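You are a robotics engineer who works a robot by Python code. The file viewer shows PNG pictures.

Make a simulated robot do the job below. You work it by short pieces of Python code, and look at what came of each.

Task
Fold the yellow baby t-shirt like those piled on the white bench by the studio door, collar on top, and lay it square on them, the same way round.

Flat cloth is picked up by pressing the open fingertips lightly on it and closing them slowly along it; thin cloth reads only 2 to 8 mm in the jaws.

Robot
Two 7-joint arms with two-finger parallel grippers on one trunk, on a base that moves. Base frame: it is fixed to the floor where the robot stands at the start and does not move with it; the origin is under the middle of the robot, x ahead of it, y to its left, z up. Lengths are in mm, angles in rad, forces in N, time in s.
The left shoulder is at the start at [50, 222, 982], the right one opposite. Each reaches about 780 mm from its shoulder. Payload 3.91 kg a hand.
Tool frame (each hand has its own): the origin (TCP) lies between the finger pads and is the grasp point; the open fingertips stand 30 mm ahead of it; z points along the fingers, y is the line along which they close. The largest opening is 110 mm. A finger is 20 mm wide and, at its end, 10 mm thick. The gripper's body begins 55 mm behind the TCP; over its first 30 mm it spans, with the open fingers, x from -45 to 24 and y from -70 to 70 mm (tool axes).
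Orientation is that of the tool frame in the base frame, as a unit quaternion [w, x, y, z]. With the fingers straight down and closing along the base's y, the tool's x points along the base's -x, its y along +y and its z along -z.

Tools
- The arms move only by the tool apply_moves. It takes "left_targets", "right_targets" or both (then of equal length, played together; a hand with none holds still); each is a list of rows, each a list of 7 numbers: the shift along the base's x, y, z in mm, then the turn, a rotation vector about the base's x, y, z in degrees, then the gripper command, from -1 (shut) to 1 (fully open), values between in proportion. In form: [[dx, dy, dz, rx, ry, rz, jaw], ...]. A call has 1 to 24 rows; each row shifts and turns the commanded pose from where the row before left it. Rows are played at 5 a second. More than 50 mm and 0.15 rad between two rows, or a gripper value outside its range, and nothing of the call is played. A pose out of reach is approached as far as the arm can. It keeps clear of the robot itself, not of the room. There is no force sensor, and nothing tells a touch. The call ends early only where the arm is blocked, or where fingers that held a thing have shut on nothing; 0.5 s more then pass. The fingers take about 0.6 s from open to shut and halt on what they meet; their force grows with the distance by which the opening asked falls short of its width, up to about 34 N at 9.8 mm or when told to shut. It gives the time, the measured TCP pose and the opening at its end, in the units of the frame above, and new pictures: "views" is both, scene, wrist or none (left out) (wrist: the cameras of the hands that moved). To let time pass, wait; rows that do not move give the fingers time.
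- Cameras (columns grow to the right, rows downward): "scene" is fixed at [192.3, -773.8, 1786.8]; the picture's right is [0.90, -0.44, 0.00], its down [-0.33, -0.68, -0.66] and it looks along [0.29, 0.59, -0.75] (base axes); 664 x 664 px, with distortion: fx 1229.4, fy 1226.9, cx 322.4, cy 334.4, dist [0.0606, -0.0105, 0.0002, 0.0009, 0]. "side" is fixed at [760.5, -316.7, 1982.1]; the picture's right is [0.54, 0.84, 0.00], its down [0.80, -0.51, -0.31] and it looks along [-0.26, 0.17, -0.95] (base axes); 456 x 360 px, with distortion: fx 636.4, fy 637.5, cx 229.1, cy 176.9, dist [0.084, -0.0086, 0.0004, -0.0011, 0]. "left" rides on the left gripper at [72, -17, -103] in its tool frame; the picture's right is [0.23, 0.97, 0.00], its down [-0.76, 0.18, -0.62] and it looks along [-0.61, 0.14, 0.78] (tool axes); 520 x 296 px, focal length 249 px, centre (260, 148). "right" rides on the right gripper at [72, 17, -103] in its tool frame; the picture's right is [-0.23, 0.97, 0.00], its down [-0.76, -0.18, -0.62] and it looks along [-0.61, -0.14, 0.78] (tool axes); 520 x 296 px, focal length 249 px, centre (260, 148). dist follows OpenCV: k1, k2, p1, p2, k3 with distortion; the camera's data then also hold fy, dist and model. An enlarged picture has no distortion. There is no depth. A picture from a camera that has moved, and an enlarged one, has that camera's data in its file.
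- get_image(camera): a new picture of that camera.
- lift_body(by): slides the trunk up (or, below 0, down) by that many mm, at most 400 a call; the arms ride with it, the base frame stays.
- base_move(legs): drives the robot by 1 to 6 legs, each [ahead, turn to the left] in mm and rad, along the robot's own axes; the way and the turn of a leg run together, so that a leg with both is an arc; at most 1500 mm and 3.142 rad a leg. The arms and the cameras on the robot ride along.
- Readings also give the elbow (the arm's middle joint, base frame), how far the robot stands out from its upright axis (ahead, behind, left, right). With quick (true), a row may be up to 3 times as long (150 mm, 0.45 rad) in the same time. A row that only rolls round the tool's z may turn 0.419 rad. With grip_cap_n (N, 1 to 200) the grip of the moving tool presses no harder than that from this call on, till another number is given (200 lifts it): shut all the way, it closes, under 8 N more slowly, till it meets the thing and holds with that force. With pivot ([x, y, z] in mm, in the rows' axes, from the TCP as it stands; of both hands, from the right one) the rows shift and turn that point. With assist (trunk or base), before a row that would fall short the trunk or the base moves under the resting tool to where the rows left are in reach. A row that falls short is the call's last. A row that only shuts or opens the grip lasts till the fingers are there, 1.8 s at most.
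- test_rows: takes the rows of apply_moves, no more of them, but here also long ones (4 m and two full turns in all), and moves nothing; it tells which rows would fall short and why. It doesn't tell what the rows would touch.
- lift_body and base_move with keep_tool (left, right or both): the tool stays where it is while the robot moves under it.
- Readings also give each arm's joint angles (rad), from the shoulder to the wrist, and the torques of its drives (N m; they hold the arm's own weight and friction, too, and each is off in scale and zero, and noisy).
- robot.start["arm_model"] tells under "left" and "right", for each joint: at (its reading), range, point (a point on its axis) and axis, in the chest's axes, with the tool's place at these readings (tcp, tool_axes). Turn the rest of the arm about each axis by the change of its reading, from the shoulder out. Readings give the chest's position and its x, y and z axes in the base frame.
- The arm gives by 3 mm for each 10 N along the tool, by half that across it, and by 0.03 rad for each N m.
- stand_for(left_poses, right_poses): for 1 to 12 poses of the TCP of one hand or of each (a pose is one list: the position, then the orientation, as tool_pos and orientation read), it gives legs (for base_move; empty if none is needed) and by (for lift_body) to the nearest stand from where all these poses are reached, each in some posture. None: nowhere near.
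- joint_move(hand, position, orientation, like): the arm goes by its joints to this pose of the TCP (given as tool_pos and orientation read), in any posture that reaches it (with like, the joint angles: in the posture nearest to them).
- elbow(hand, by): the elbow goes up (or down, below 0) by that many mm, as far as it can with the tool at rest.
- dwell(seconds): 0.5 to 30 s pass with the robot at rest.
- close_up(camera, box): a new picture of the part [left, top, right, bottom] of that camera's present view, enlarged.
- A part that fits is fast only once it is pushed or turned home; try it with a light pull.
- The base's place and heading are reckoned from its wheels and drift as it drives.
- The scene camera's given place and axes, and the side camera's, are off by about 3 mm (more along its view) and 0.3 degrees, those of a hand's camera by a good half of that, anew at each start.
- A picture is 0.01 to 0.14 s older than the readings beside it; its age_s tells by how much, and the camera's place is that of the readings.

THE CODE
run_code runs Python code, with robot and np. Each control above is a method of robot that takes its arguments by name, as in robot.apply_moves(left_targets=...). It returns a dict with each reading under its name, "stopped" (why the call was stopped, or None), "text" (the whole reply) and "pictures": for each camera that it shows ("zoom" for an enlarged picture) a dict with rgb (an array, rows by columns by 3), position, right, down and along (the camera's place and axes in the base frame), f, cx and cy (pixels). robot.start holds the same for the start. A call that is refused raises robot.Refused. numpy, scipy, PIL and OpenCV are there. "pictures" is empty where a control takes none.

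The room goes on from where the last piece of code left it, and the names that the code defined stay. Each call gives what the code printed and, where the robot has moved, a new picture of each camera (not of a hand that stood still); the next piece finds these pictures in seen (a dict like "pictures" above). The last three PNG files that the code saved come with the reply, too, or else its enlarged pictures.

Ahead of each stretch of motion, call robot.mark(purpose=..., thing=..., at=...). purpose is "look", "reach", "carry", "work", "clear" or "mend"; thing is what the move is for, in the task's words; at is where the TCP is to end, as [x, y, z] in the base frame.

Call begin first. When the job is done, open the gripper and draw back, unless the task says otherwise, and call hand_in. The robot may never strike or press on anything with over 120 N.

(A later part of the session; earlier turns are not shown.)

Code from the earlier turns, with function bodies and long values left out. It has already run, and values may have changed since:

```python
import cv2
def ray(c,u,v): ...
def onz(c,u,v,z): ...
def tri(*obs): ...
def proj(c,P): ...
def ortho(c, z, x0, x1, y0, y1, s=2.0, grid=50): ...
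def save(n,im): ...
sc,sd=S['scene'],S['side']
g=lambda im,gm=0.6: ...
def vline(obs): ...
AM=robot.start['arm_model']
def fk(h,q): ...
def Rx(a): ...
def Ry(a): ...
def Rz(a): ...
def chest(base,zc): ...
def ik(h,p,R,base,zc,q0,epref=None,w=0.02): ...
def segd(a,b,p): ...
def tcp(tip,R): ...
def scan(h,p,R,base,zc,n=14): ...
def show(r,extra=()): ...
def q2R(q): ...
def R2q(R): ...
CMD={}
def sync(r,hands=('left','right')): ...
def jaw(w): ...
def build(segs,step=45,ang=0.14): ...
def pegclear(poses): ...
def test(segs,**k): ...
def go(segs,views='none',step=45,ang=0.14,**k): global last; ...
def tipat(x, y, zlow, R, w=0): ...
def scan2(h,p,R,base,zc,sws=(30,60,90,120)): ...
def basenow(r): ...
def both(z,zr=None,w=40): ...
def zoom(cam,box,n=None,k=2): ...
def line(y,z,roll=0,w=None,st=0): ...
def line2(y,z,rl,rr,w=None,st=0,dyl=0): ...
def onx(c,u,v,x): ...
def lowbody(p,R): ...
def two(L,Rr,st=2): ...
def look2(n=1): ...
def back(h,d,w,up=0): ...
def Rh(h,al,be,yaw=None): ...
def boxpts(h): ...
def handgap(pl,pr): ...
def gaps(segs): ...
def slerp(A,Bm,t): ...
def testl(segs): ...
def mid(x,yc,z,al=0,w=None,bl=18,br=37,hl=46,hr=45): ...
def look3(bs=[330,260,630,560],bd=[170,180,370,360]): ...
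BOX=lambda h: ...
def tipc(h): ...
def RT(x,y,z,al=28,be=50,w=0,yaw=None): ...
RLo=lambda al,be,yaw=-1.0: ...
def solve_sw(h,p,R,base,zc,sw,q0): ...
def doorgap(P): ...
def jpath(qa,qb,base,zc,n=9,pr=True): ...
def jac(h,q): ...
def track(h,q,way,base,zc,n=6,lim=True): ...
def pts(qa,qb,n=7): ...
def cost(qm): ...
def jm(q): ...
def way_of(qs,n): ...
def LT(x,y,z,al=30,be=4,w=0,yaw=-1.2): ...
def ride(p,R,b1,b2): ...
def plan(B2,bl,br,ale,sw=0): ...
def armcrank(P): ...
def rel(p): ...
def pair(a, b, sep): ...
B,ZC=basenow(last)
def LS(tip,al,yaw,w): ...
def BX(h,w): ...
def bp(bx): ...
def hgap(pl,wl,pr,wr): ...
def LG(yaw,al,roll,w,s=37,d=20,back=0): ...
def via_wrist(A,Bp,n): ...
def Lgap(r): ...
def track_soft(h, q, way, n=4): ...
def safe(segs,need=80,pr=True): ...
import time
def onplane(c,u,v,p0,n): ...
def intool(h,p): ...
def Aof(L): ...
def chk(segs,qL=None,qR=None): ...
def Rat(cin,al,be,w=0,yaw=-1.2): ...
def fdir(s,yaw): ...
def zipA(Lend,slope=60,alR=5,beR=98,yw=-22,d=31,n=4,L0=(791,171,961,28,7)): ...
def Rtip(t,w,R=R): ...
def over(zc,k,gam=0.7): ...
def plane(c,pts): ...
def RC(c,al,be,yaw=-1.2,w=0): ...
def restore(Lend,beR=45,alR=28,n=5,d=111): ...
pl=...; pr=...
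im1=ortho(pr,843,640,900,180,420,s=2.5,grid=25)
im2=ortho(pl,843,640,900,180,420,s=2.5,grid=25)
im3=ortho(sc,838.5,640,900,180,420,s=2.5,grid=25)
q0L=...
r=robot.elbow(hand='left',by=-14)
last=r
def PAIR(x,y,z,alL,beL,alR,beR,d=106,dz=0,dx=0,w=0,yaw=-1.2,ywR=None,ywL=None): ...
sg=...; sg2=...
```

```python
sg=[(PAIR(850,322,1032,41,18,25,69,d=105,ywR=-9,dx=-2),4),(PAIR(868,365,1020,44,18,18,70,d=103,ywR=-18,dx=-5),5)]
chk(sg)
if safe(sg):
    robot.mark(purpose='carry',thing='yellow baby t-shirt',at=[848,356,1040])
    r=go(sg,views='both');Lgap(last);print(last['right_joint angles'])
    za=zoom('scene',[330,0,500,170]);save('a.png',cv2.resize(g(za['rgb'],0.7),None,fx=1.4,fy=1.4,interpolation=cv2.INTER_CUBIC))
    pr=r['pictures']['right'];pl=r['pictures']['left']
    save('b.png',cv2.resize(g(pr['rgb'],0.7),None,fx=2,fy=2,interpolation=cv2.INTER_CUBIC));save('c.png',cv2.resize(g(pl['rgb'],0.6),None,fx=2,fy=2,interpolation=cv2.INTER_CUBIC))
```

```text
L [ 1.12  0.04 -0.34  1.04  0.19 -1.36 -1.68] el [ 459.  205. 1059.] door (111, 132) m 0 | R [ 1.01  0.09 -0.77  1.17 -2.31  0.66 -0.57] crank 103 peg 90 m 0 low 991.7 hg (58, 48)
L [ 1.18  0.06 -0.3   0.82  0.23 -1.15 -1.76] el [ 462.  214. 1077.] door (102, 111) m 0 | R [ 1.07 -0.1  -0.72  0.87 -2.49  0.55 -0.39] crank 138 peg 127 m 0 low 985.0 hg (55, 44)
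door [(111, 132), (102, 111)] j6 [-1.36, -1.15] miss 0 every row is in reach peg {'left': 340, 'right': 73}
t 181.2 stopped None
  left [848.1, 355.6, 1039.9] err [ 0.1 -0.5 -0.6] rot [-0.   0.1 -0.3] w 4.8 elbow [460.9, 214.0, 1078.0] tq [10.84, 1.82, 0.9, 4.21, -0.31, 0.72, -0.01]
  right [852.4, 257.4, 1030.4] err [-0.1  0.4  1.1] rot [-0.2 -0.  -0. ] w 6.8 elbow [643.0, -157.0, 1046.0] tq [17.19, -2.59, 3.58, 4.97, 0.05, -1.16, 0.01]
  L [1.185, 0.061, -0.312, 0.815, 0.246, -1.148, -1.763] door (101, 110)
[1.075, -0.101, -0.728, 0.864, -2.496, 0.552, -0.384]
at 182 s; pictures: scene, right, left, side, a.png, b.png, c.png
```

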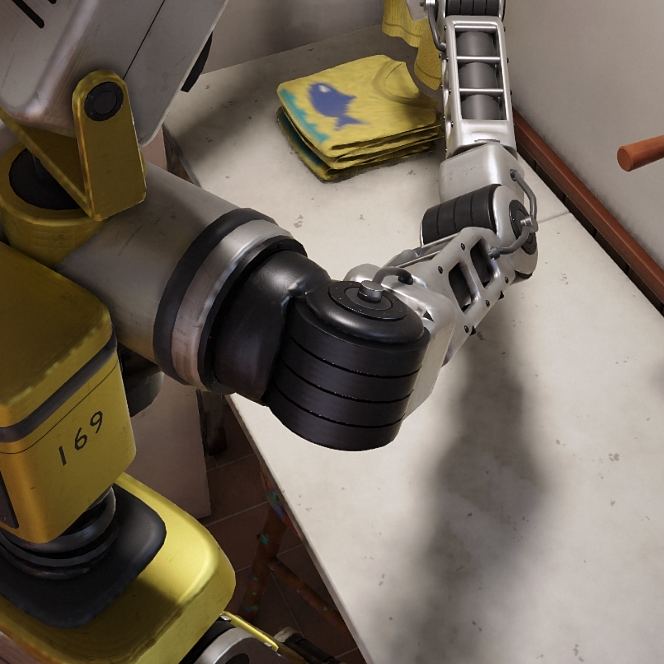

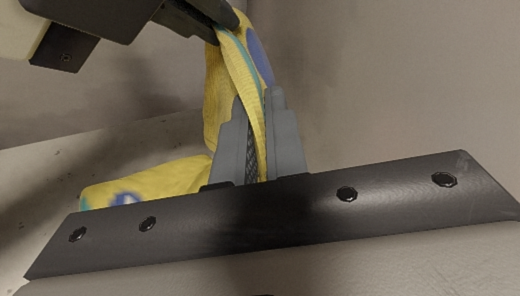

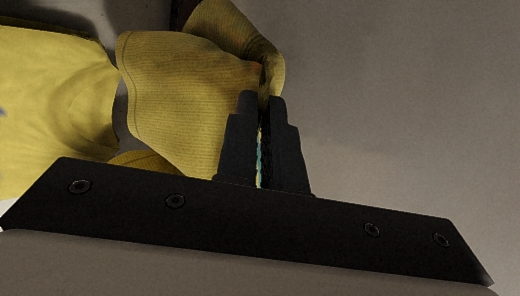

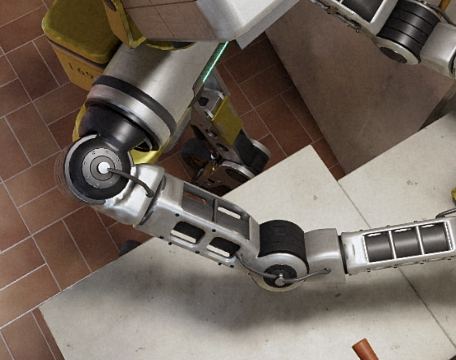

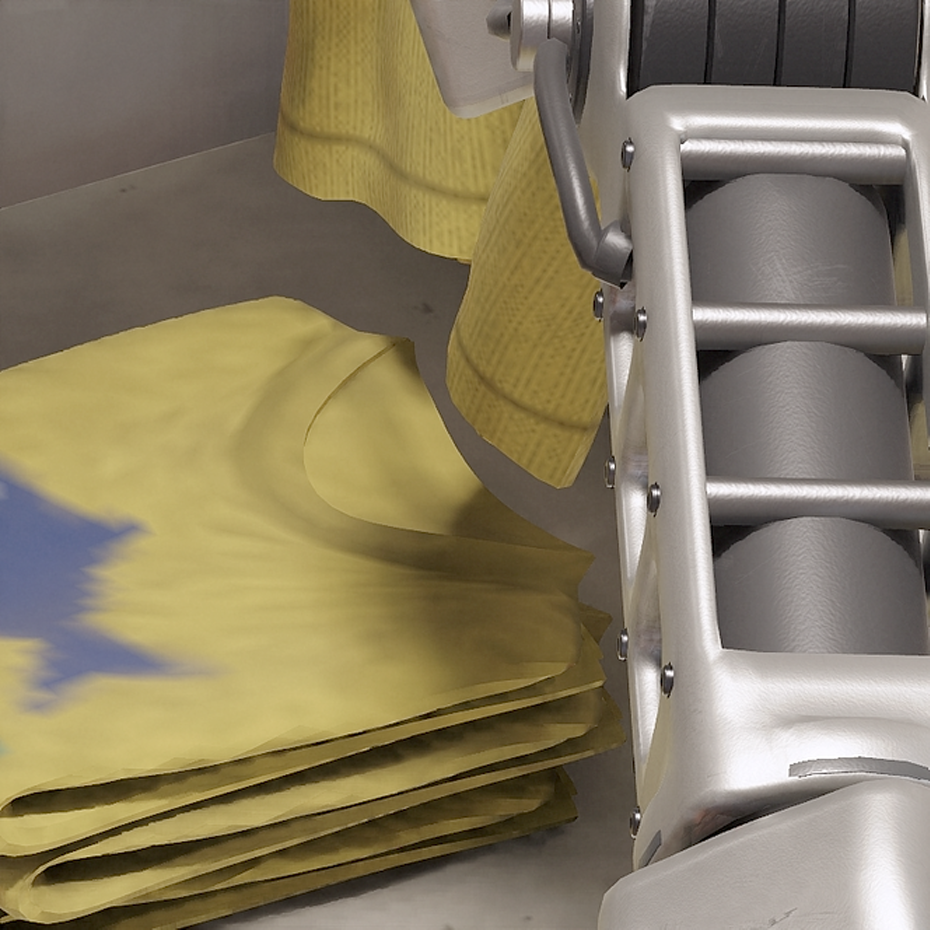

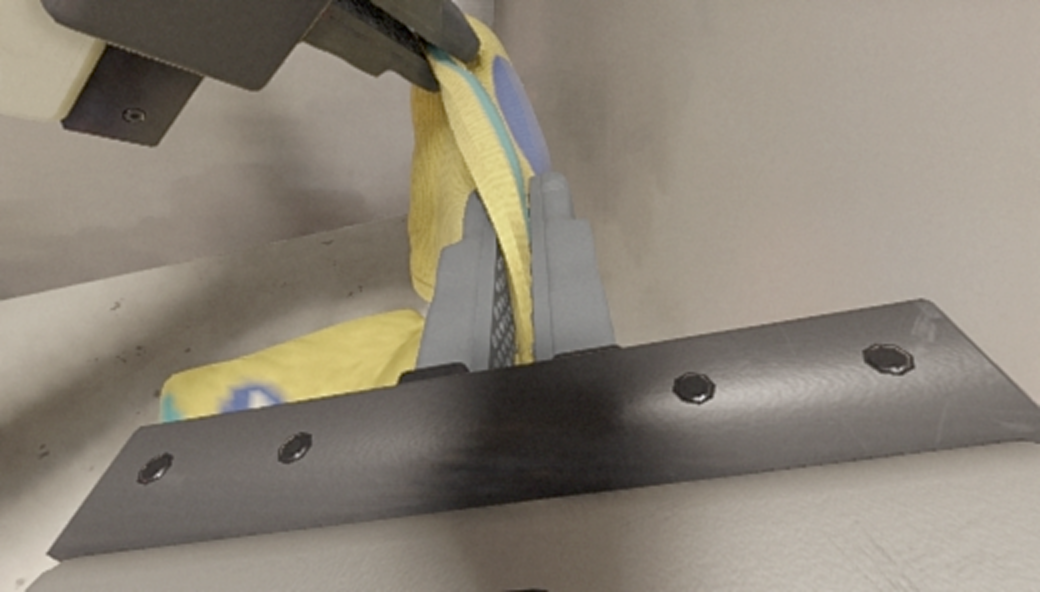

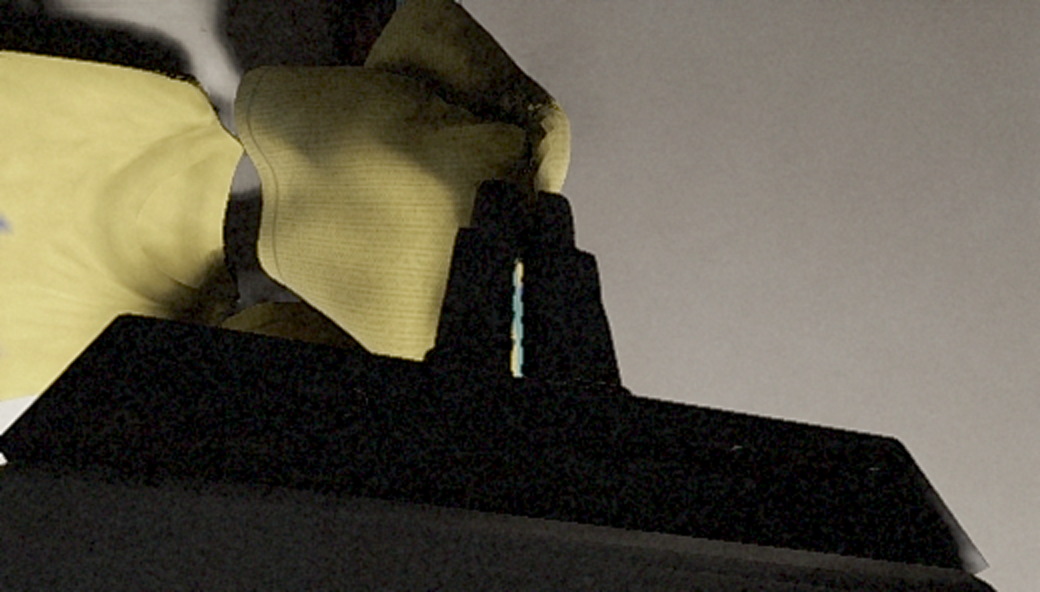

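```python
OFF=np.array([0,0,0.])
print('tips',tipc('left').round(),tipc('right').round(),'A',Aof(CMD['left']).round())
print('left lobe',tri((za,274/1.4,165/1.4),(pl,234/2,110/2),(pr,412/2,285/2)))
print('mid lobe',tri((za,420/1.4,248/1.4),(pl,258/2,255/2)))
print('right lobe',tri((za,447/1.4,385/1.4),(pl,222/2,325/2)))
print('pile collar tips',tri((za,412/1.4,340/1.4),(pl,244/2,150/2)),tri((za,594/1.4,553/1.4),(pl,240/2,305/2)))
for zz in(865,875,885): print(zz,[onz(za,u/1.4,v/1.4,zz).round().tolist() for u,v in((447,385),(480,440),(560,488))],[onz(pl,u/2,v/2,zz).round().tolist() for u,v in((245,70),(258,255),(290,288),(222,325),(280,303),(430,0),(368,62))])
```

```text
tips [ 868.  365. 1020.] [ 864.  283. 1020.] A [ 855.  349. 1034.]
left lobe (array([841.2, 369. , 869.9]), [4.0, 2.2, 2.0])
mid lobe (array([843.5, 307.2, 886.6]), [3.3, 3.3])
right lobe (array([830.5, 269.8, 878.6]), [3.5, 3.5])
pile collar tips (array([862. , 343.6, 829.9]), [0.5, 0.5]) (array([859.6, 254.3, 831.3]), [0.4, 0.4])
865 [[836.0, 284.0, 865.0], [833.0, 264.0, 865.0], [840.0, 241.0, 865.0]] [[849.0, 384.0, 865.0], [856.0, 298.0, 865.0], [873.0, 277.0, 865.0], [839.0, 261.0, 865.0], [868.0, 269.0, 865.0], [943.0, 436.0, 865.0], [909.0, 399.0, 865.0]]
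875 [[829.0, 273.0, 875.0], [826.0, 253.0, 875.0], [833.0, 230.0, 875.0]] [[846.0, 385.0, 875.0], [852.0, 302.0, 875.0], [868.0, 282.0, 875.0], [835.0, 267.0, 875.0], [863.0, 274.0, 875.0], [936.0, 435.0, 875.0], [903.0, 399.0, 875.0]]
885 [[822.0, 261.0, 885.0], [819.0, 241.0, 885.0], [826.0, 219.0, 885.0]] [[842.0, 385.0, 885.0], [848.0, 305.0, 885.0], [863.0, 286.0, 885.0], [832.0, 272.0, 885.0], [859.0, 279.0, 885.0], [928.0, 433.0, 885.0], [897.0, 399.0, 885.0]]
at 182 s; pictures: none, as the robot has not moved
```

```python
sg=[(PAIR(860,360,988,42,18,18,70,d=103,ywR=-18,dx=-5),3),(PAIR(828,360,966,37,20,18,70,d=103,ywR=-18,dx=-5),3),(PAIR(790,362,938,29,24,18,66,d=104,ywR=-14,dx=-3),4)]
chk(sg)
if safe(sg):
    robot.mark(purpose='carry',thing='yellow baby t-shirt',at=[777,350,962])
    r=go(sg,views='both');Lgap(last);print(last['right_joint angles'])
    za=zoom('scene',[300,0,500,200]);save('a.png',cv2.resize(g(za['rgb'],0.7),None,fx=1.4,fy=1.4,interpolation=cv2.INTER_CUBIC))
    pr=r['pictures']['right'];pl=r['pictures']['left']
    save('b.png',cv2.resize(g(pr['rgb'],0.7),None,fx=2,fy=2,interpolation=cv2.INTER_CUBIC));save('c.png',cv2.resize(g(pl['rgb'],0.6),None,fx=2,fy=2,interpolation=cv2.INTER_CUBIC))
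```

```text
L [ 1.12  0.07 -0.33  0.86  0.23 -1.15 -1.75] el [ 455.  212. 1059.] door (101, 112) m 0 | R [ 1.   -0.09 -0.74  0.89 -2.52  0.51 -0.38] crank 142 peg 120 m 0 low 953.5 hg (55, 44)
L [ 1.03  0.11 -0.35  1.01  0.19 -1.28 -1.72] el [ 439.  216. 1035.] door (94, 109) m 0 | R [ 0.89 -0.09 -0.73  1.01 -2.68  0.53 -0.28] crank 164 peg 127 m 0 low 932.0 hg (55, 43)
L [ 0.96  0.14 -0.4   1.12  0.12 -1.41 -1.7 ] el [ 424.  219. 1017.] door (90, 110) m 0 | R [ 0.83 -0.09 -0.77  1.08 -2.7   0.59 -0.28] crank 181 peg 139 m 0 low 908.0 hg (57, 34)
door [(101, 112), (94, 109), (90, 110)] j6 [-1.15, -1.28, -1.41] miss 0 every row is in reach peg {'left': 350, 'right': 120}
t 184.5 stopped None
  left [776.6, 349.6, 961.9] err [ 0.1 -0.5 -0.1] rot [-0.5 -0.2 -0.3] w 4.8 elbow [425.0, 216.0, 1015.0] tq [9.84, 2.38, 1.37, 4.15, -0.5, 0.42, -0.13]
  right [780.7, 251.8, 947.9] err [0.  0.9 0.1] rot [ 0.  -0.3  0.1] w 6.8 elbow [611.0, -178.0, 984.0] tq [14.84, -2.69, 3.47, 5.74, 0.01, -1.01, 0.01]
  L [0.951, 0.129, -0.379, 1.117, 0.113, -1.415, -1.716] door (92, 111)
[0.834, -0.089, -0.778, 1.08, -2.7, 0.583, -0.278]
at 185 s; pictures: scene, right, left, side, a.png, b.png, c.png
```

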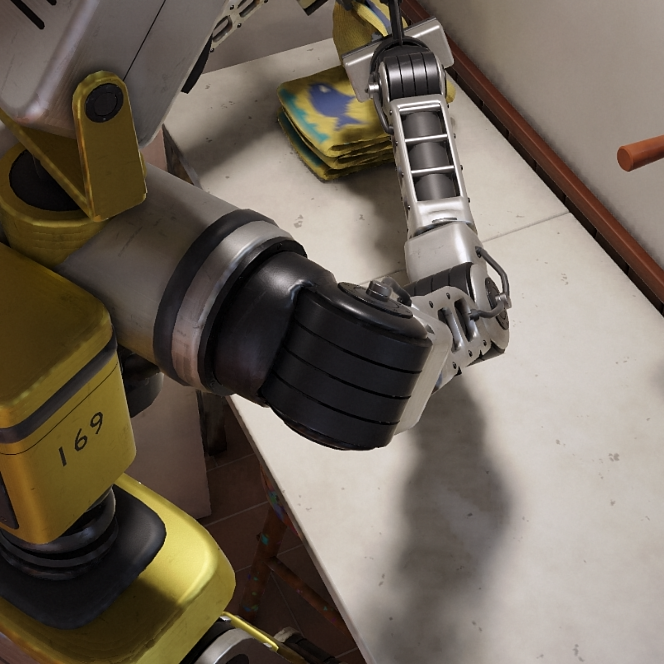

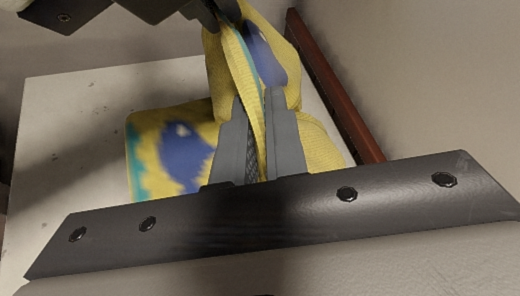

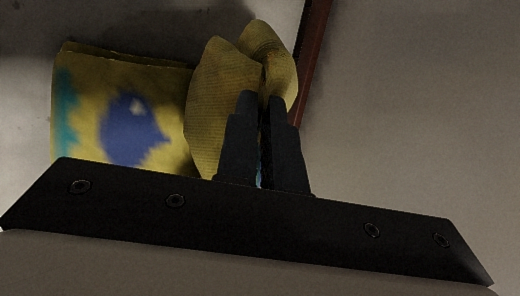

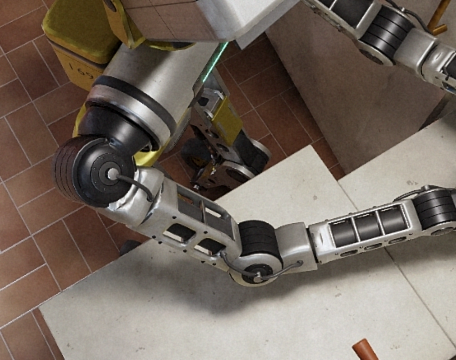

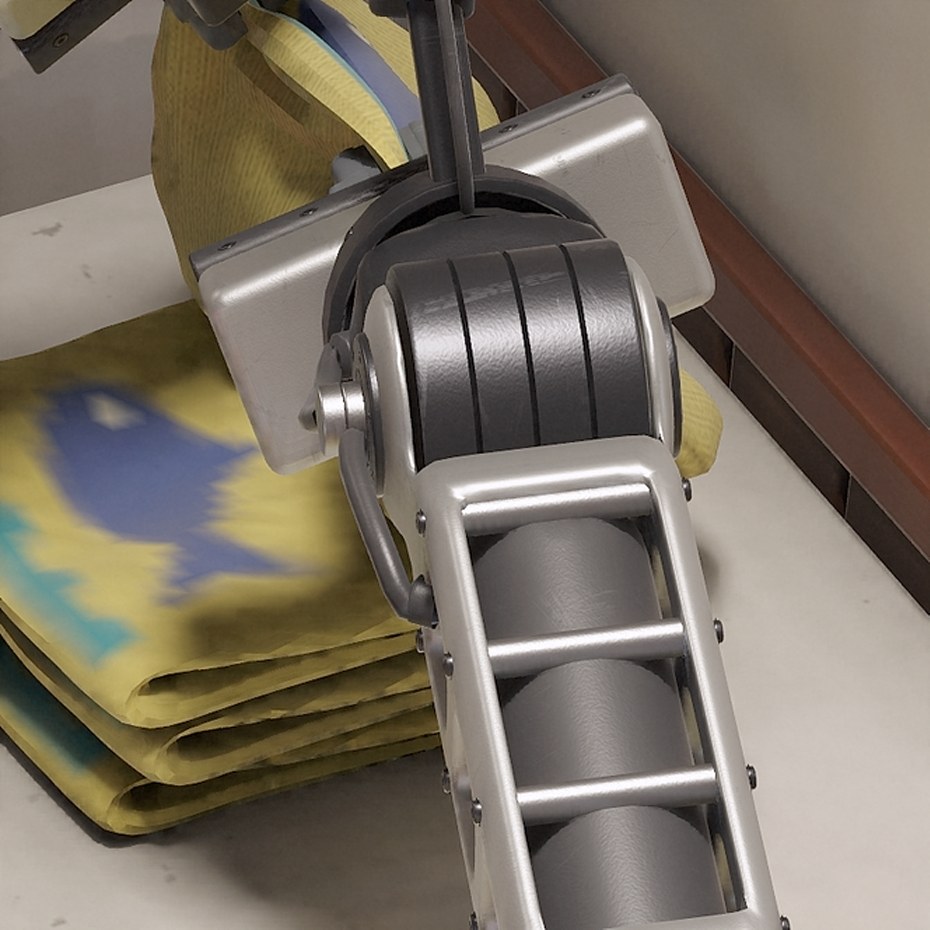

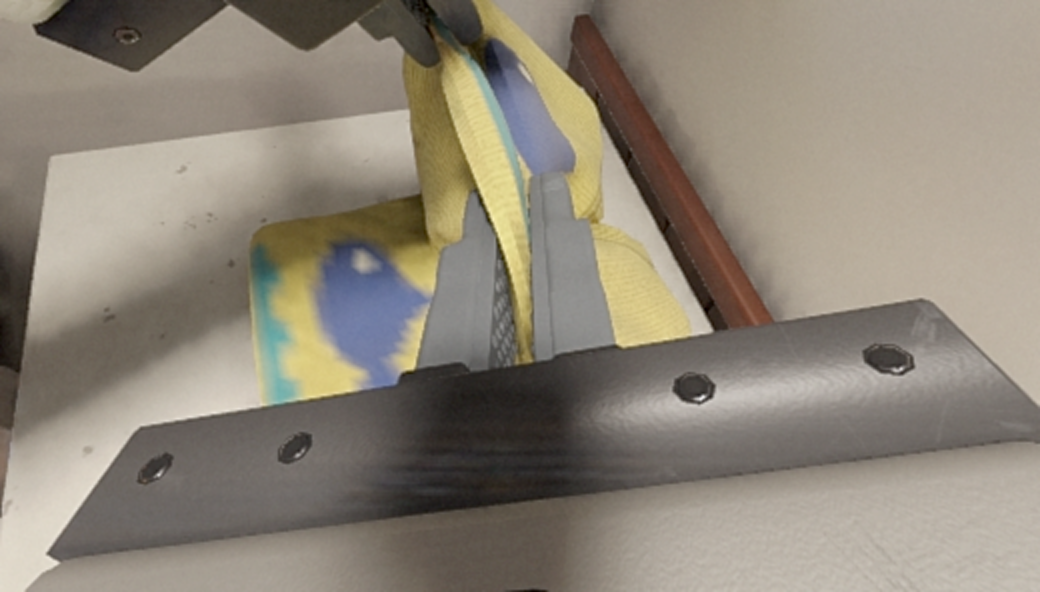

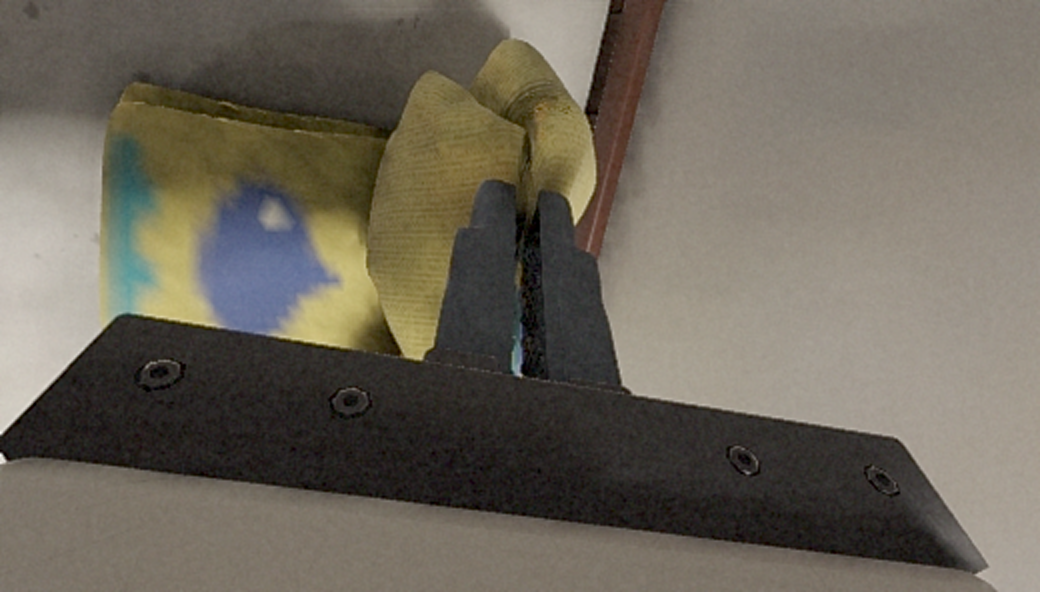

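```python
sg=[(PAIR(755,363,908,22,26,17,62,d=105,ywR=-9,dx=-2,dz=2),3),(PAIR(726,364,882,15,26,15,60,d=106,ywR=-4,dz=4),3),(PAIR(705,364,864,10,26,13,59,d=106,dz=5),4)]
chk(sg)
for s,_ in sg: print((s['right'][0]+30*s['right'][1][:,2]).round())
if safe(sg,need=78):
    robot.mark(purpose='carry',thing='yellow baby t-shirt',at=[700,351,891])
    r=go(sg,views='both');Lgap(last);print(last['right_joint angles'])
    za=zoom('scene',[270,10,470,210]);save('a.png',cv2.resize(g(za['rgb'],0.7),None,fx=1.4,fy=1.4,interpolation=cv2.INTER_CUBIC))
    pr=r['pictures']['right'];pl=r['pictures']['left']
    save('b.png',cv2.resize(g(pr['rgb'],0.7),None,fx=2,fy=2,interpolation=cv2.INTER_CUBIC));save('c.png',cv2.resize(g(pl['rgb'],0.6),None,fx=2,fy=2,interpolation=cv2.INTER_CUBIC))
```

```text
L [ 0.88  0.16 -0.42  1.19  0.07 -1.51 -1.72] el [410. 219. 999.] door (89, 111) m 0 | R [ 0.79 -0.08 -0.83  1.12 -2.66  0.63 -0.3 ] crank 195 peg 151 m 0 low 885.2 hg (58, 24)
L [ 0.84  0.19 -0.44  1.2   0.07 -1.59 -1.75] el [400. 221. 990.] door (85, 109) m 0 | R [ 0.77 -0.07 -0.87  1.12 -2.55  0.63 -0.38] crank 203 peg 162 m 0 low 866.0 hg (60, 24)
L [ 0.82  0.2  -0.46  1.21  0.07 -1.64 -1.77] el [393. 222. 984.] door (83, 108) m 0 | R [ 0.75 -0.07 -0.9   1.12 -2.48  0.63 -0.42] crank 212 peg 173 m 0 low 852.6 hg (60, 22)
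[756. 276. 906.]
[727. 276. 881.]
[705. 276. 863.]
door [(89, 111), (85, 109), (83, 108)] j6 [-1.51, -1.59, -1.64] miss 0 every row is in reach peg {'left': 329, 'right': 143}
t 187.1 stopped None
  left [699.7, 349.0, 891.1] err [-0.3 -1.9  0.5] rot [ 0.  -0.2 -0.2] w 4.8 elbow [392.0, 222.0, 984.0] tq [8.79, 2.74, 1.61, 3.51, -0.64, 0.15, -0.12]
  right [701.1, 251.0, 879.8] err [-0.2  0.9  1.3] rot [ 0.1 -0.3 -0.1] w 6.8 elbow [596.0, -189.0, 963.0] tq [12.4, -3.98, 3.23, 5.43, 0.23, -0.56, -0.01]
  L [0.815, 0.206, -0.466, 1.218, 0.075, -1.642, -1.765] door (83, 108)
[0.747, -0.073, -0.904, 1.121, -2.492, 0.625, -0.41]
at 187 s; pictures: scene, right, left, side, a.png, b.png, c.png
```

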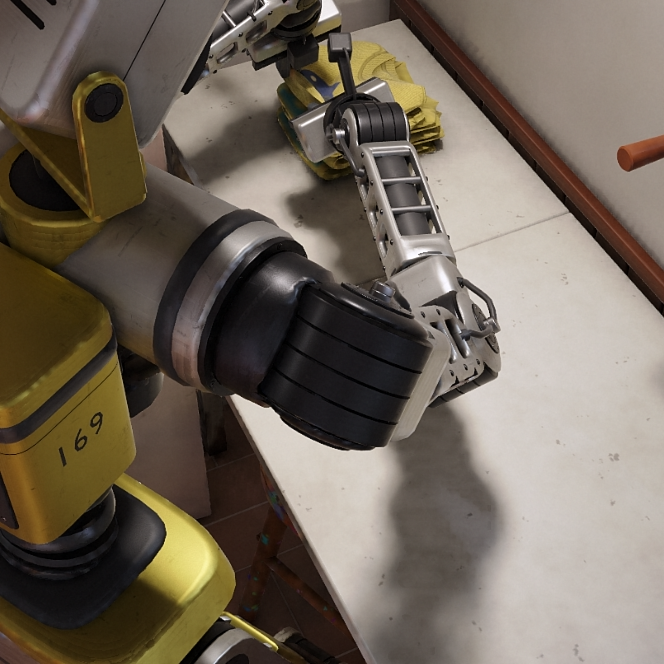

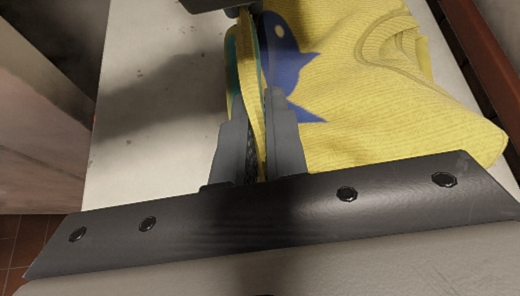

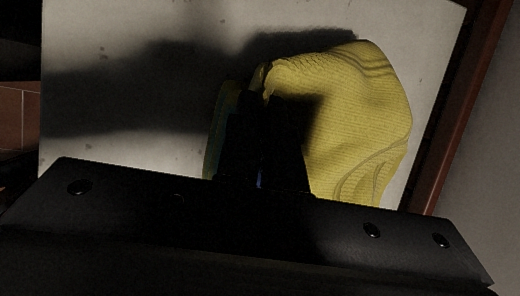

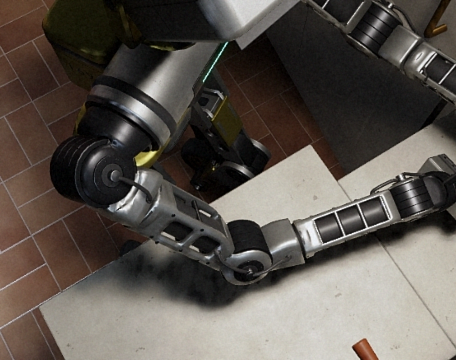

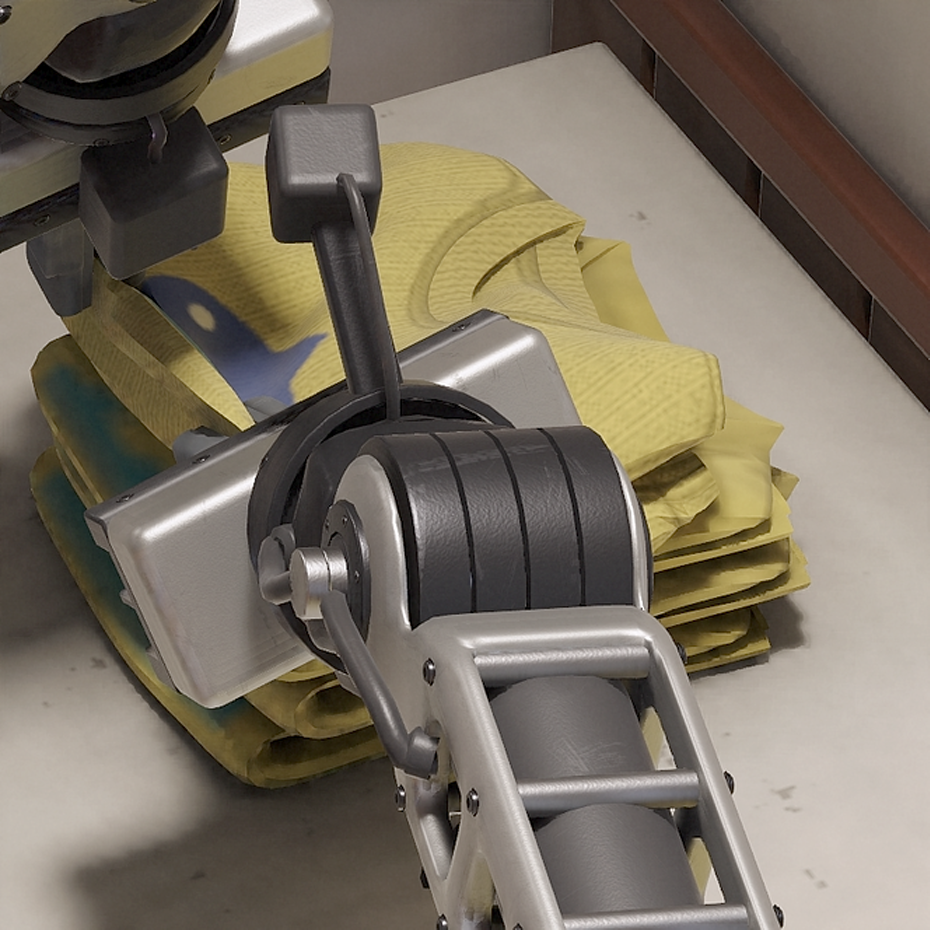

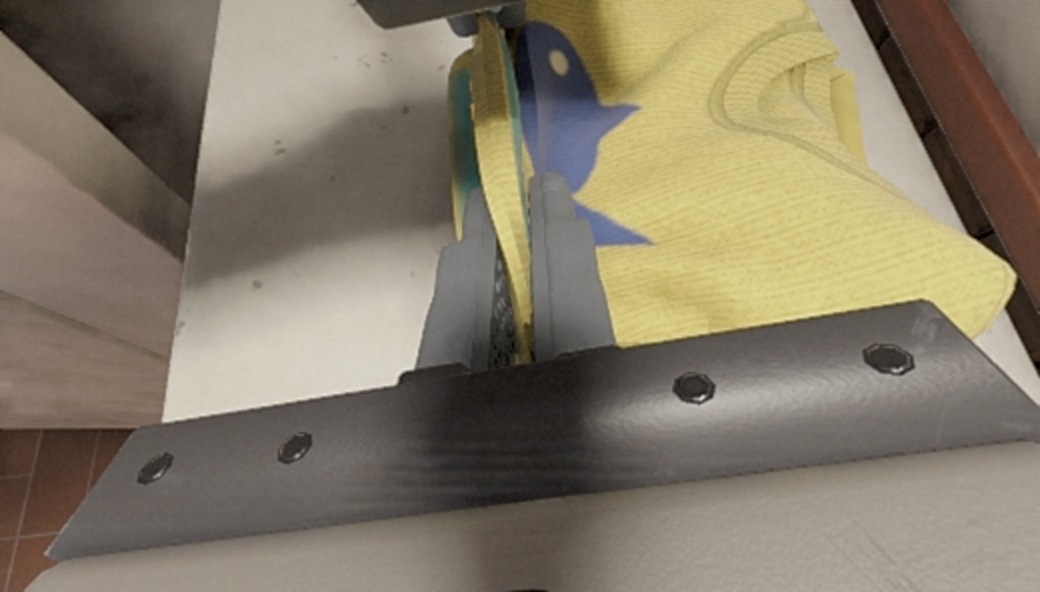

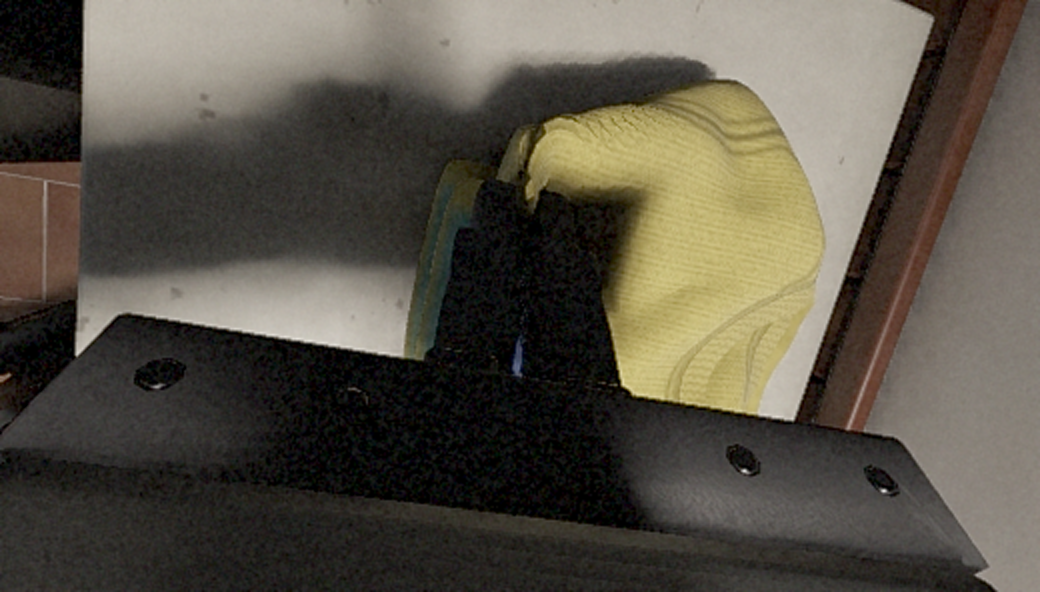

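```python
scn=r['pictures']['scene']
im1=ortho(pr,858,660,900,190,460,s=2.2,grid=25);im2=ortho(pl,858,660,900,190,460,s=2.2,grid=25);im3=ortho(scn,858,660,900,190,460,s=2.2,grid=25)
save('a.png',g(np.hstack([im1,im2,im3]),0.8))
print('collar L tip',tri((za,585/1.4,222/1.4),(pr,838/2,52/2),(pl,815/2,303/2)))
print('right peak',tri((za,717/1.4,358/1.4),(pr,1015/2,272/2)))
print('right peak2',tri((za,724/1.4,425/1.4),(pr,985/2,333/2)))
print('fin',tri((za,325/1.4,335/1.4),(pr,640/2,106/2)))
print('neck bottom',tri((za,428/1.4,300/1.4),(pr,708/2,100/2)))
print('hem R',onz(za,715/1.4,480/1.4,845).round())
for zz in(840,850,860,870):print(zz,[onz(pl,u/2,v/2,zz).round().tolist() for u,v in((525,125),(640,102),(735,80),(780,125),(825,240))])
zl=zoom('left',[230,20,430,210]);save('b.png',cv2.resize(g(zl['rgb'],0.7),None,fx=2,fy=2,interpolation=cv2.INTER_CUBIC))
ze=zoom('scene',[385,70,465,150]);save('c.png',g(ze['rgb'],0.7))
```

```text
collar L tip (array([847.6, 345.1, 845.5]), [4.3, 3.5, 1.2])
right peak (array([824.5, 233. , 882.9]), [3.0, 3.0])
right peak2 (array([821. , 220.9, 871.2]), [3.1, 3.1])
fin (array([769.8, 347.4, 826.8]), [0.0, 0.0])
neck bottom (array([800. , 346. , 828.9]), [0.6, 0.6])
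hem R [822. 227. 845.]
840 [[708.0, 391.0, 840.0], [749.0, 407.0, 840.0], [785.0, 423.0, 840.0], [810.0, 412.0, 840.0], [850.0, 372.0, 840.0]]
850 [[705.0, 390.0, 850.0], [743.0, 405.0, 850.0], [778.0, 420.0, 850.0], [802.0, 410.0, 850.0], [839.0, 372.0, 850.0]]
860 [[703.0, 389.0, 860.0], [738.0, 403.0, 860.0], [771.0, 417.0, 860.0], [793.0, 407.0, 860.0], [828.0, 372.0, 860.0]]
870 [[700.0, 387.0, 870.0], [733.0, 401.0, 870.0], [763.0, 414.0, 870.0], [784.0, 405.0, 870.0], [817.0, 372.0, 870.0]]
at 187 s; pictures: a.png, b.png, c.png
```

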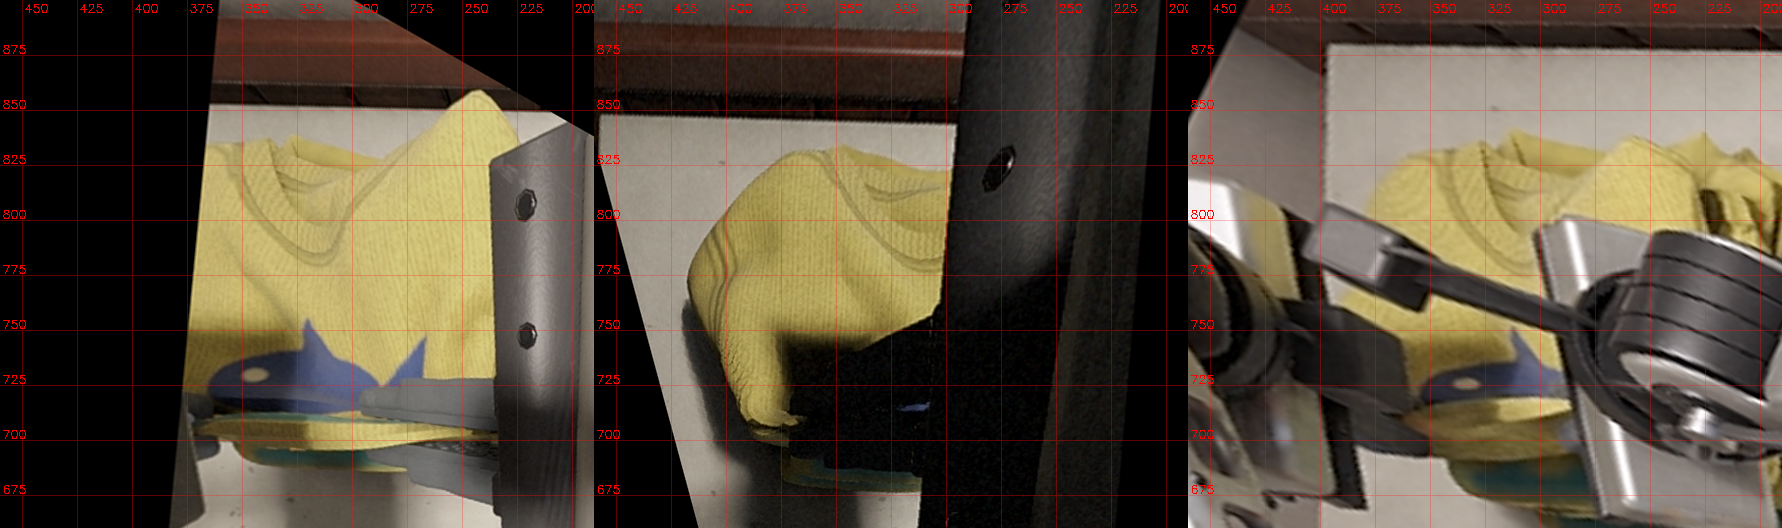

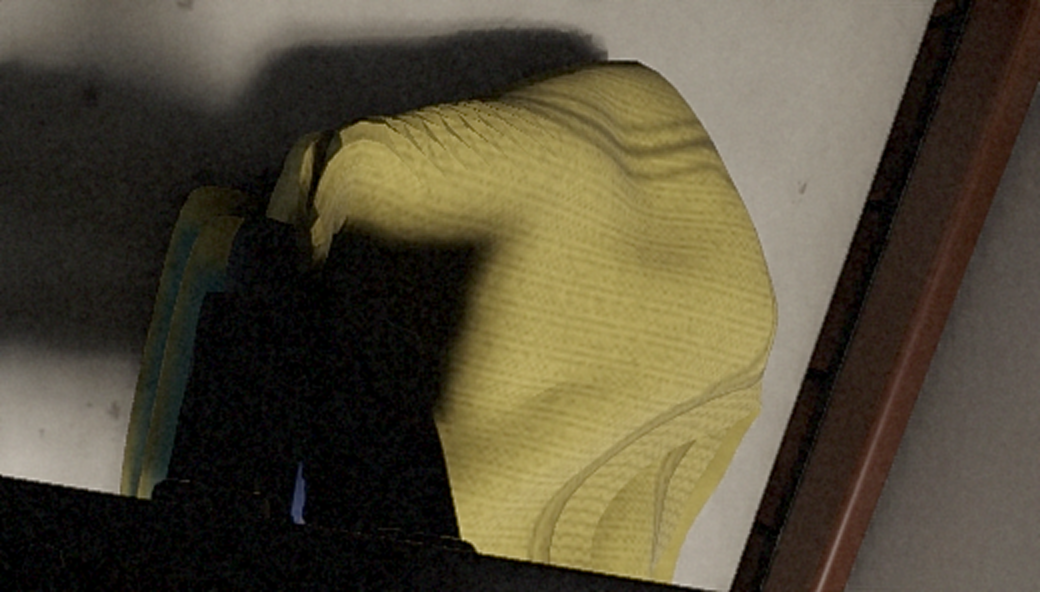

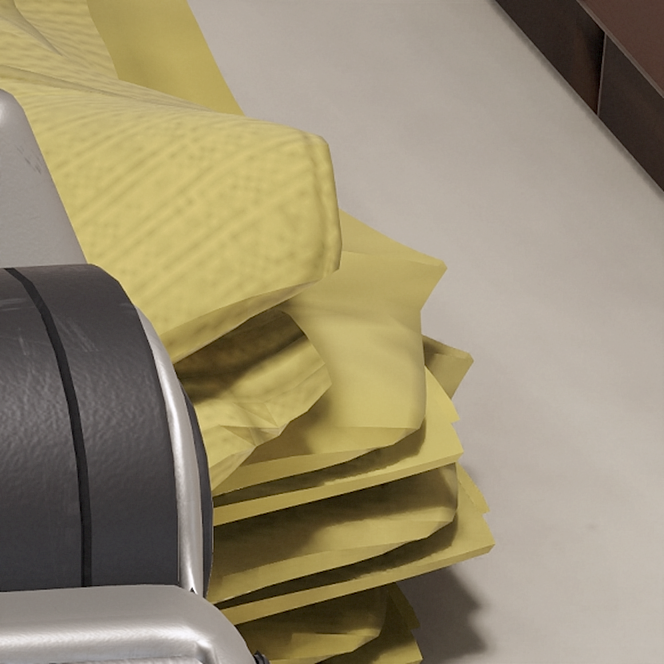

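```python
import itertools
def feas(h,pose,base=None,zc=None,sws=(0,20,40,60,80,100),mg=0.2):
    base=B if base is None else base;zc=ZC if zc is None else zc
    rg=np.array(AM[h]['range']);q0=np.array(last[h+'_joint angles']);best=None
    for sw in sws:
        q,err,P,dist=solve_sw(h,pose[0],pose[1],base,zc,sw,q0);q0=q
        m=np.minimum(q-rg[:,0],rg[:,1]-q).min()
        e=np.linalg.norm(err) if np.ndim(err) else err
        ok=e<3 and m>mg and (min(doorgap(P))>80 if h=='left' else armcrank(P)>75) and P[3][2]>860
        if ok: return sw
    return None
t0=time.time()
q,err,P,dist=solve_sw('left',*LT(600,100,785,15,10)[:2],B,ZC,20,last['left_joint angles']);print(q.round(2),err,time.time()-t0)
xs=(520,560,600,650,750,800,850,890)
for h,fn,opts in(('left',LT,((0,10),(20,10),(35,10))),('right',RT,((0,45),(20,45),(10,10)))):
    for al,be in opts:
        for y in((140,40,-40) if h=='left' else (40,-60,-140)):
            print(h,al,be,'y',y,[feas(h,fn(x,y,785,al,be),sws=(0,30,60,90)) for x in xs])
        if time.time()-t0>100: break
```

```text
[ 0.28  0.16 -0.73  1.91  0.08 -1.8  -1.31] 0.001714377447478719 0.03852534294128418
left 0 10 y 140 [60, 60, 60, 60, 30, None, None, None]
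left 0 10 y 40 [None, None, 60, 60, None, None, None, None]
left 0 10 y -40 [90, 90, 60, 60, None, None, None, None]
left 20 10 y 140 [0, 0, 0, 0, 30, 30, None, None]
left 20 10 y 40 [0, 0, 0, 0, 30, 60, None, None]
left 20 10 y -40 [60, 0, 0, 30, 60, None, None, None]
left 35 10 y 140 [0, 0, 0, 0, 0, 30, 30, None]
left 35 10 y 40 [0, 0, 0, 0, 30, 30, 60, None]
left 35 10 y -40 [0, 0, 0, 0, 30, 60, None, None]
right 0 45 y 40 [None, None, 30, 0, 0, 0, 0, 0]
right 0 45 y -60 [None, 0, 0, 0, 0, 0, 0, 0]
right 0 45 y -140 [None, None, 0, 0, 0, 0, 0, 0]
right 20 45 y 40 [None, None, None, None, 30, 0, 0, 0]
right 20 45 y -60 [None, None, None, 0, 0, 0, 0, 0]
right 20 45 y -140 [None, None, None, 0, 0, 0, 0, 0]
right 10 10 y 40 [60, 60, 60, 60, 60, 60, 60, None]
right 10 10 y -60 [60, 60, 60, 60, 60, 60, None, None]
right 10 10 y -140 [None, None, None, 60, 60, 30, None, None]
at 187 s; pictures: none, as the robot has not moved
```

```python
sU=[(PAIR(738,362,895,18,25,18,56,d=106,dz=3),3),(PAIR(788,356,952,28,22,25,52,d=107),3),(PAIR(815,345,1005,37,18,30,49,d=107),3),(PAIR(812,295,1032,38,16,32,47,d=107),3)]
sM=[(PAIR(795,200,1022,39,15,38,46,d=107),3),(PAIR(790,130,990,40,14,42,46,d=107),3),(PAIR(815,97,948,42,14,46,46,d=107),3)]
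sL=[(PAIR(808,95,920,40,14,44,46,d=107),2),(PAIR(778,95,895,34,14,36,46,d=107),2),(PAIR(740,95,866,27,14,27,46,d=107),2),(PAIR(702,95,836,21,14,18,46,d=107,dz=3),2),(PAIR(674,95,812,16,14,12,46,d=107,dz=6),2),(PAIR(656,95,799,14,14,9,46,d=107,dz=9),2)]
oL,oR=chk(sU+sM+sL)
for s,_ in sL: print((s['right'][0]+30*s['right'][1][:,2]).round(),lowbody(*s['left'][:2]))
rows,_,P_=build(sU+sM);print(len(rows['left']),[pegclear([p]) for p in P_['right']])
rows,_,P_=build(sU+sM+sL);print([pegclear([p]) for p in P_['right']][21:])
```

```text
L [ 0.86  0.18 -0.43  1.2   0.09 -1.57 -1.74] el [404. 221. 995.] door (85, 108) m 0 | R [ 0.83 -0.06 -0.9   1.11 -2.51  0.71 -0.41] crank 187 peg 151 m 0 low 878.7 hg (63, 21)
L [ 0.98  0.13 -0.37  1.13  0.14 -1.48 -1.73] el [ 429.  218. 1023.] door (91, 111) m 0 | R [ 0.98 -0.04 -0.88  1.09 -2.52  0.82 -0.44] crank 153 peg 140 m 0 low 928.8 hg (68, 23)
L [ 1.04  0.11 -0.31  1.14  0.21 -1.43 -1.74] el [ 440.  218. 1038.] door (93, 110) m 0 | R [ 1.09 -0.02 -0.88  1.12 -2.53  0.93 -0.44] crank 137 peg 157 m 0 low 979.0 hg (69, 28)
L [ 1.02  0.06 -0.33  1.29  0.2  -1.56 -1.67] el [ 446.  204. 1034.] door (110, 137) m 0 | R [ 1.06  0.13 -0.86  1.39 -2.55  1.1  -0.38] crank 122 peg 145 m 0 low 1006.0 hg (71, 29)
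L [ 0.89 -0.04 -0.43  1.54  0.1  -1.68 -1.52] el [442. 166. 999.] door (149, 197) m 0 | R [ 0.89  0.41 -0.84  1.83 -2.61  1.18 -0.33] crank 125 peg 86 m 0 low 991.0 hg (72, 29)
L [ 0.8  -0.08 -0.59  1.61  0.05 -1.67 -1.36] el [432. 144. 978.] door (171, 232) m 0 | R [ 0.71  0.64 -0.8   2.05 -2.65  1.08 -0.33] crank 130 peg 26 m 0 low 955.4 hg (72, 31)
L [ 0.78 -0.1  -0.72  1.49  0.02 -1.5  -1.22] el [431. 136. 974.] door (179, 242) m 0 | R [ 0.59  0.75 -0.79  2.   -2.71  0.86 -0.38] crank 107 peg 3 m 0 low 909.5 hg (71, 31)
L [ 0.74 -0.09 -0.74  1.47  0.02 -1.48 -1.22] el [422. 134. 964.] door (182, 246) m 0 | R [ 0.53  0.74 -0.8   1.98 -2.74  0.81 -0.36] crank 115 peg 27 m 0 low 883.6 hg (71, 31)
L [ 0.7  -0.06 -0.75  1.53  0.04 -1.57 -1.23] el [411. 136. 954.] door (182, 249) m 0 | R [ 0.48  0.74 -0.81  2.   -2.68  0.84 -0.31] crank 133 peg 55 m 0 low 867.2 hg (72, 31)
L [ 0.64 -0.03 -0.77  1.58  0.06 -1.68 -1.25] el [394. 139. 942.] door (183, 253) m 0 | R [ 0.42  0.72 -0.83  2.03 -2.63  0.86 -0.25] crank 157 peg 87 m 0 low 848.6 hg (72, 32)
L [ 0.77  0.16 -1.05  1.64  0.35 -1.69 -1.  ] el [391. 199. 966.] door (128, 210) m 0 | R [ 0.35  0.7  -0.84  2.04 -2.58  0.86 -0.2 ] crank 182 peg 111 m 0 low 832.6 hg (71, 31)
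L [ 0.77  0.21 -1.13  1.66  0.43 -1.71 -0.95] el [384. 210. 967.] door (121, 207) m 0 | R [ 0.3   0.69 -0.86  2.03 -2.55  0.84 -0.17] crank 202 peg 124 m 0 low 819.2 hg (70, 30)
L [ 0.77  0.25 -1.17  1.68  0.46 -1.72 -0.92] el [376. 217. 966.] door (119, 207) m 0 | R [ 0.27  0.68 -0.87  2.03 -2.55  0.83 -0.15] crank 216 peg 134 m 0 low 813.0 hg (69, 30)
[814.   4. 914.] 929.2
[783.   4. 887.] 914.6
[743.   4. 857.] 897.6
[702.   4. 829.] 877.4
[673.   4. 808.] 861.2
[654.   4. 798.] 851.3
21 [165, 157, 151, 143, 140, 140, 143, 149, 157, 151, 148, 145, 126, 106, 86, 66, 45, 26, 11, 3, 3]
[15, 27, 41, 55, 73, 87, 100, 111, 118, 124, 129, 134]
at 187 s; pictures: none, as the robot has not moved
```

```python
sM=[(PAIR(792,200,1022,39,15,38,46,d=107),3),(PAIR(782,130,990,40,14,44,46,d=107,ywR=-4),3),(PAIR(803,97,948,42,14,48,46,d=107,ywR=-5),3)]
sL=[(PAIR(806,95,921,41,14,45,46,d=107,ywR=-3),2)]+sL[1:]
chk(sU+sM+sL)
rows,_,P_=build(sU+sM+sL);print([pegclear([p]) for p in P_['right']])
if safe(sU+sM):
    robot.mark(purpose='mend',thing='yellow baby t-shirt (flaps rolled out; back to the table to re-tuck)',at=[784,90,970])
    r=go(sU+sM,views='both');Lgap(last);print(last['right_joint angles'])
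    za=zoom('scene',[260,30,460,230]);save('a.png',cv2.resize(g(za['rgb'],0.7),None,fx=1.4,fy=1.4,interpolation=cv2.INTER_CUBIC))
```

```text
L [ 0.86  0.18 -0.43  1.2   0.09 -1.57 -1.74] el [404. 221. 995.] door (85, 108) m 0 | R [ 0.83 -0.06 -0.9   1.11 -2.51  0.71 -0.41] crank 187 peg 151 m 0 low 878.7 hg (63, 21)
L [ 0.98  0.13 -0.37  1.13  0.14 -1.48 -1.73] el [ 429.  218. 1023.] door (91, 111) m 0 | R [ 0.98 -0.04 -0.88  1.09 -2.52  0.82 -0.44] crank 153 peg 140 m 0 low 928.8 hg (68, 23)
L [ 1.04  0.11 -0.31  1.14  0.21 -1.43 -1.74] el [ 440.  218. 1038.] door (93, 110) m 0 | R [ 1.09 -0.02 -0.88  1.12 -2.53  0.93 -0.44] crank 137 peg 157 m 0 low 979.0 hg (69, 28)
L [ 1.02  0.06 -0.33  1.29  0.2  -1.56 -1.67] el [ 446.  204. 1034.] door (110, 137) m 0 | R [ 1.06  0.13 -0.86  1.39 -2.55  1.1  -0.38] crank 122 peg 145 m 0 low 1006.0 hg (71, 29)
L [ 0.88 -0.04 -0.43  1.55  0.1  -1.69 -1.52] el [440. 167. 998.] door (148, 197) m 0 | R [ 0.89  0.41 -0.84  1.84 -2.61  1.19 -0.32] crank 127 peg 88 m 0 low 991.0 hg (72, 29)
L [ 0.77 -0.09 -0.57  1.65  0.02 -1.69 -1.38] el [428. 139. 971.] door (177, 237) m 0 | R [ 0.7   0.62 -0.83  2.08 -2.77  1.13 -0.26] crank 145 peg 36 m 0 low 953.6 hg (73, 28)
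L [ 0.74 -0.1  -0.7   1.55 -0.   -1.53 -1.24] el [423. 133. 965.] door (183, 247) m 0 | R [ 0.28  0.38 -0.4   2.06 -2.85  1.06 -0.75] crank 129 peg 11 m 0 low 907.9 hg (73, 26)
L [ 0.71 -0.1  -0.72  1.5  -0.01 -1.47 -1.23] el [418. 130. 959.] door (187, 251) m 0 | R [ 0.26  0.41 -0.4   1.99 -2.77  0.99 -0.79] crank 122 peg 28 m 0 low 883.6 hg (72, 29)
L [ 0.68 -0.08 -0.73  1.53  0.01 -1.57 -1.26] el [410. 131. 952.] door (187, 253) m 0 | R [ 0.22  0.41 -0.4   2.   -2.66  1.03 -0.76] crank 133 peg 55 m 0 low 867.2 hg (72, 31)
L [ 0.62 -0.05 -0.75  1.58  0.03 -1.68 -1.27] el [393. 133. 939.] door (189, 257) m 0 | R [ 0.14  0.39 -0.41  2.03 -2.63  1.07 -0.7 ] crank 157 peg 87 m 0 low 848.6 hg (72, 32)
L [ 0.89  0.22 -1.2   1.64  0.48 -1.64 -0.88] el [401. 221. 991.] door (103, 189) m 0 | R [ 0.07  0.36 -0.42  2.04 -2.58  1.09 -0.65] crank 182 peg 111 m 0 low 832.6 hg (71, 31)
L [ 0.85  0.24 -1.22  1.66  0.51 -1.68 -0.88] el [391. 223. 983.] door (107, 194) m 0 | R [ 0.01  0.34 -0.43  2.03 -2.56  1.09 -0.62] crank 202 peg 124 m 0 low 819.2 hg (70, 30)
L [ 0.82  0.27 -1.23  1.68  0.51 -1.69 -0.87] el [381. 225. 977.] door (109, 198) m 0 | R [-0.03  0.33 -0.44  2.03 -2.55  1.09 -0.6 ] crank 216 peg 134 m 0 low 813.0 hg (69, 30)
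[165, 157, 151, 143, 140, 140, 143, 149, 157, 151, 148, 145, 126, 107, 88, 69, 51, 36, 24, 14, 11, 19, 28, 41, 55, 73, 87, 100, 111, 118, 124, 129, 134]
door [(85, 108), (91, 111), (93, 110), (110, 137), (148, 197), (177, 237), (183, 247)] j6 [-1.57, -1.48, -1.43, -1.56, -1.69, -1.69, -1.53] miss 0 every row is in reach peg {'left': 142, 'right': 11}
t 191.9 stopped None
  left [782.4, 88.4, 968.7] err [-1.  -1.8 -0.9] rot [-0.3  0.2 -0.1] w 4.5 elbow [421.0, 111.0, 956.0] tq [8.27, -2.1, 1.99, 4.24, -0.68, 0.35, -0.08]
  right [794.2, -15.7, 957.1] err [-0.4  0.5  0.4] rot [0.3 0.1 0.2] w 6.5 elbow [618.0, -411.0, 958.0] tq [9.45, 2.94, 6.01, 4.0, -0.73, -0.39, -0.1]
  L [0.688, -0.164, -0.623, 1.553, -0.08, -1.529, -1.332] door (206, 266)
[0.463, 0.642, -0.679, 2.058, -2.855, 0.967, -0.403]
at 193 s; pictures: scene, right, left, side, a.png
```

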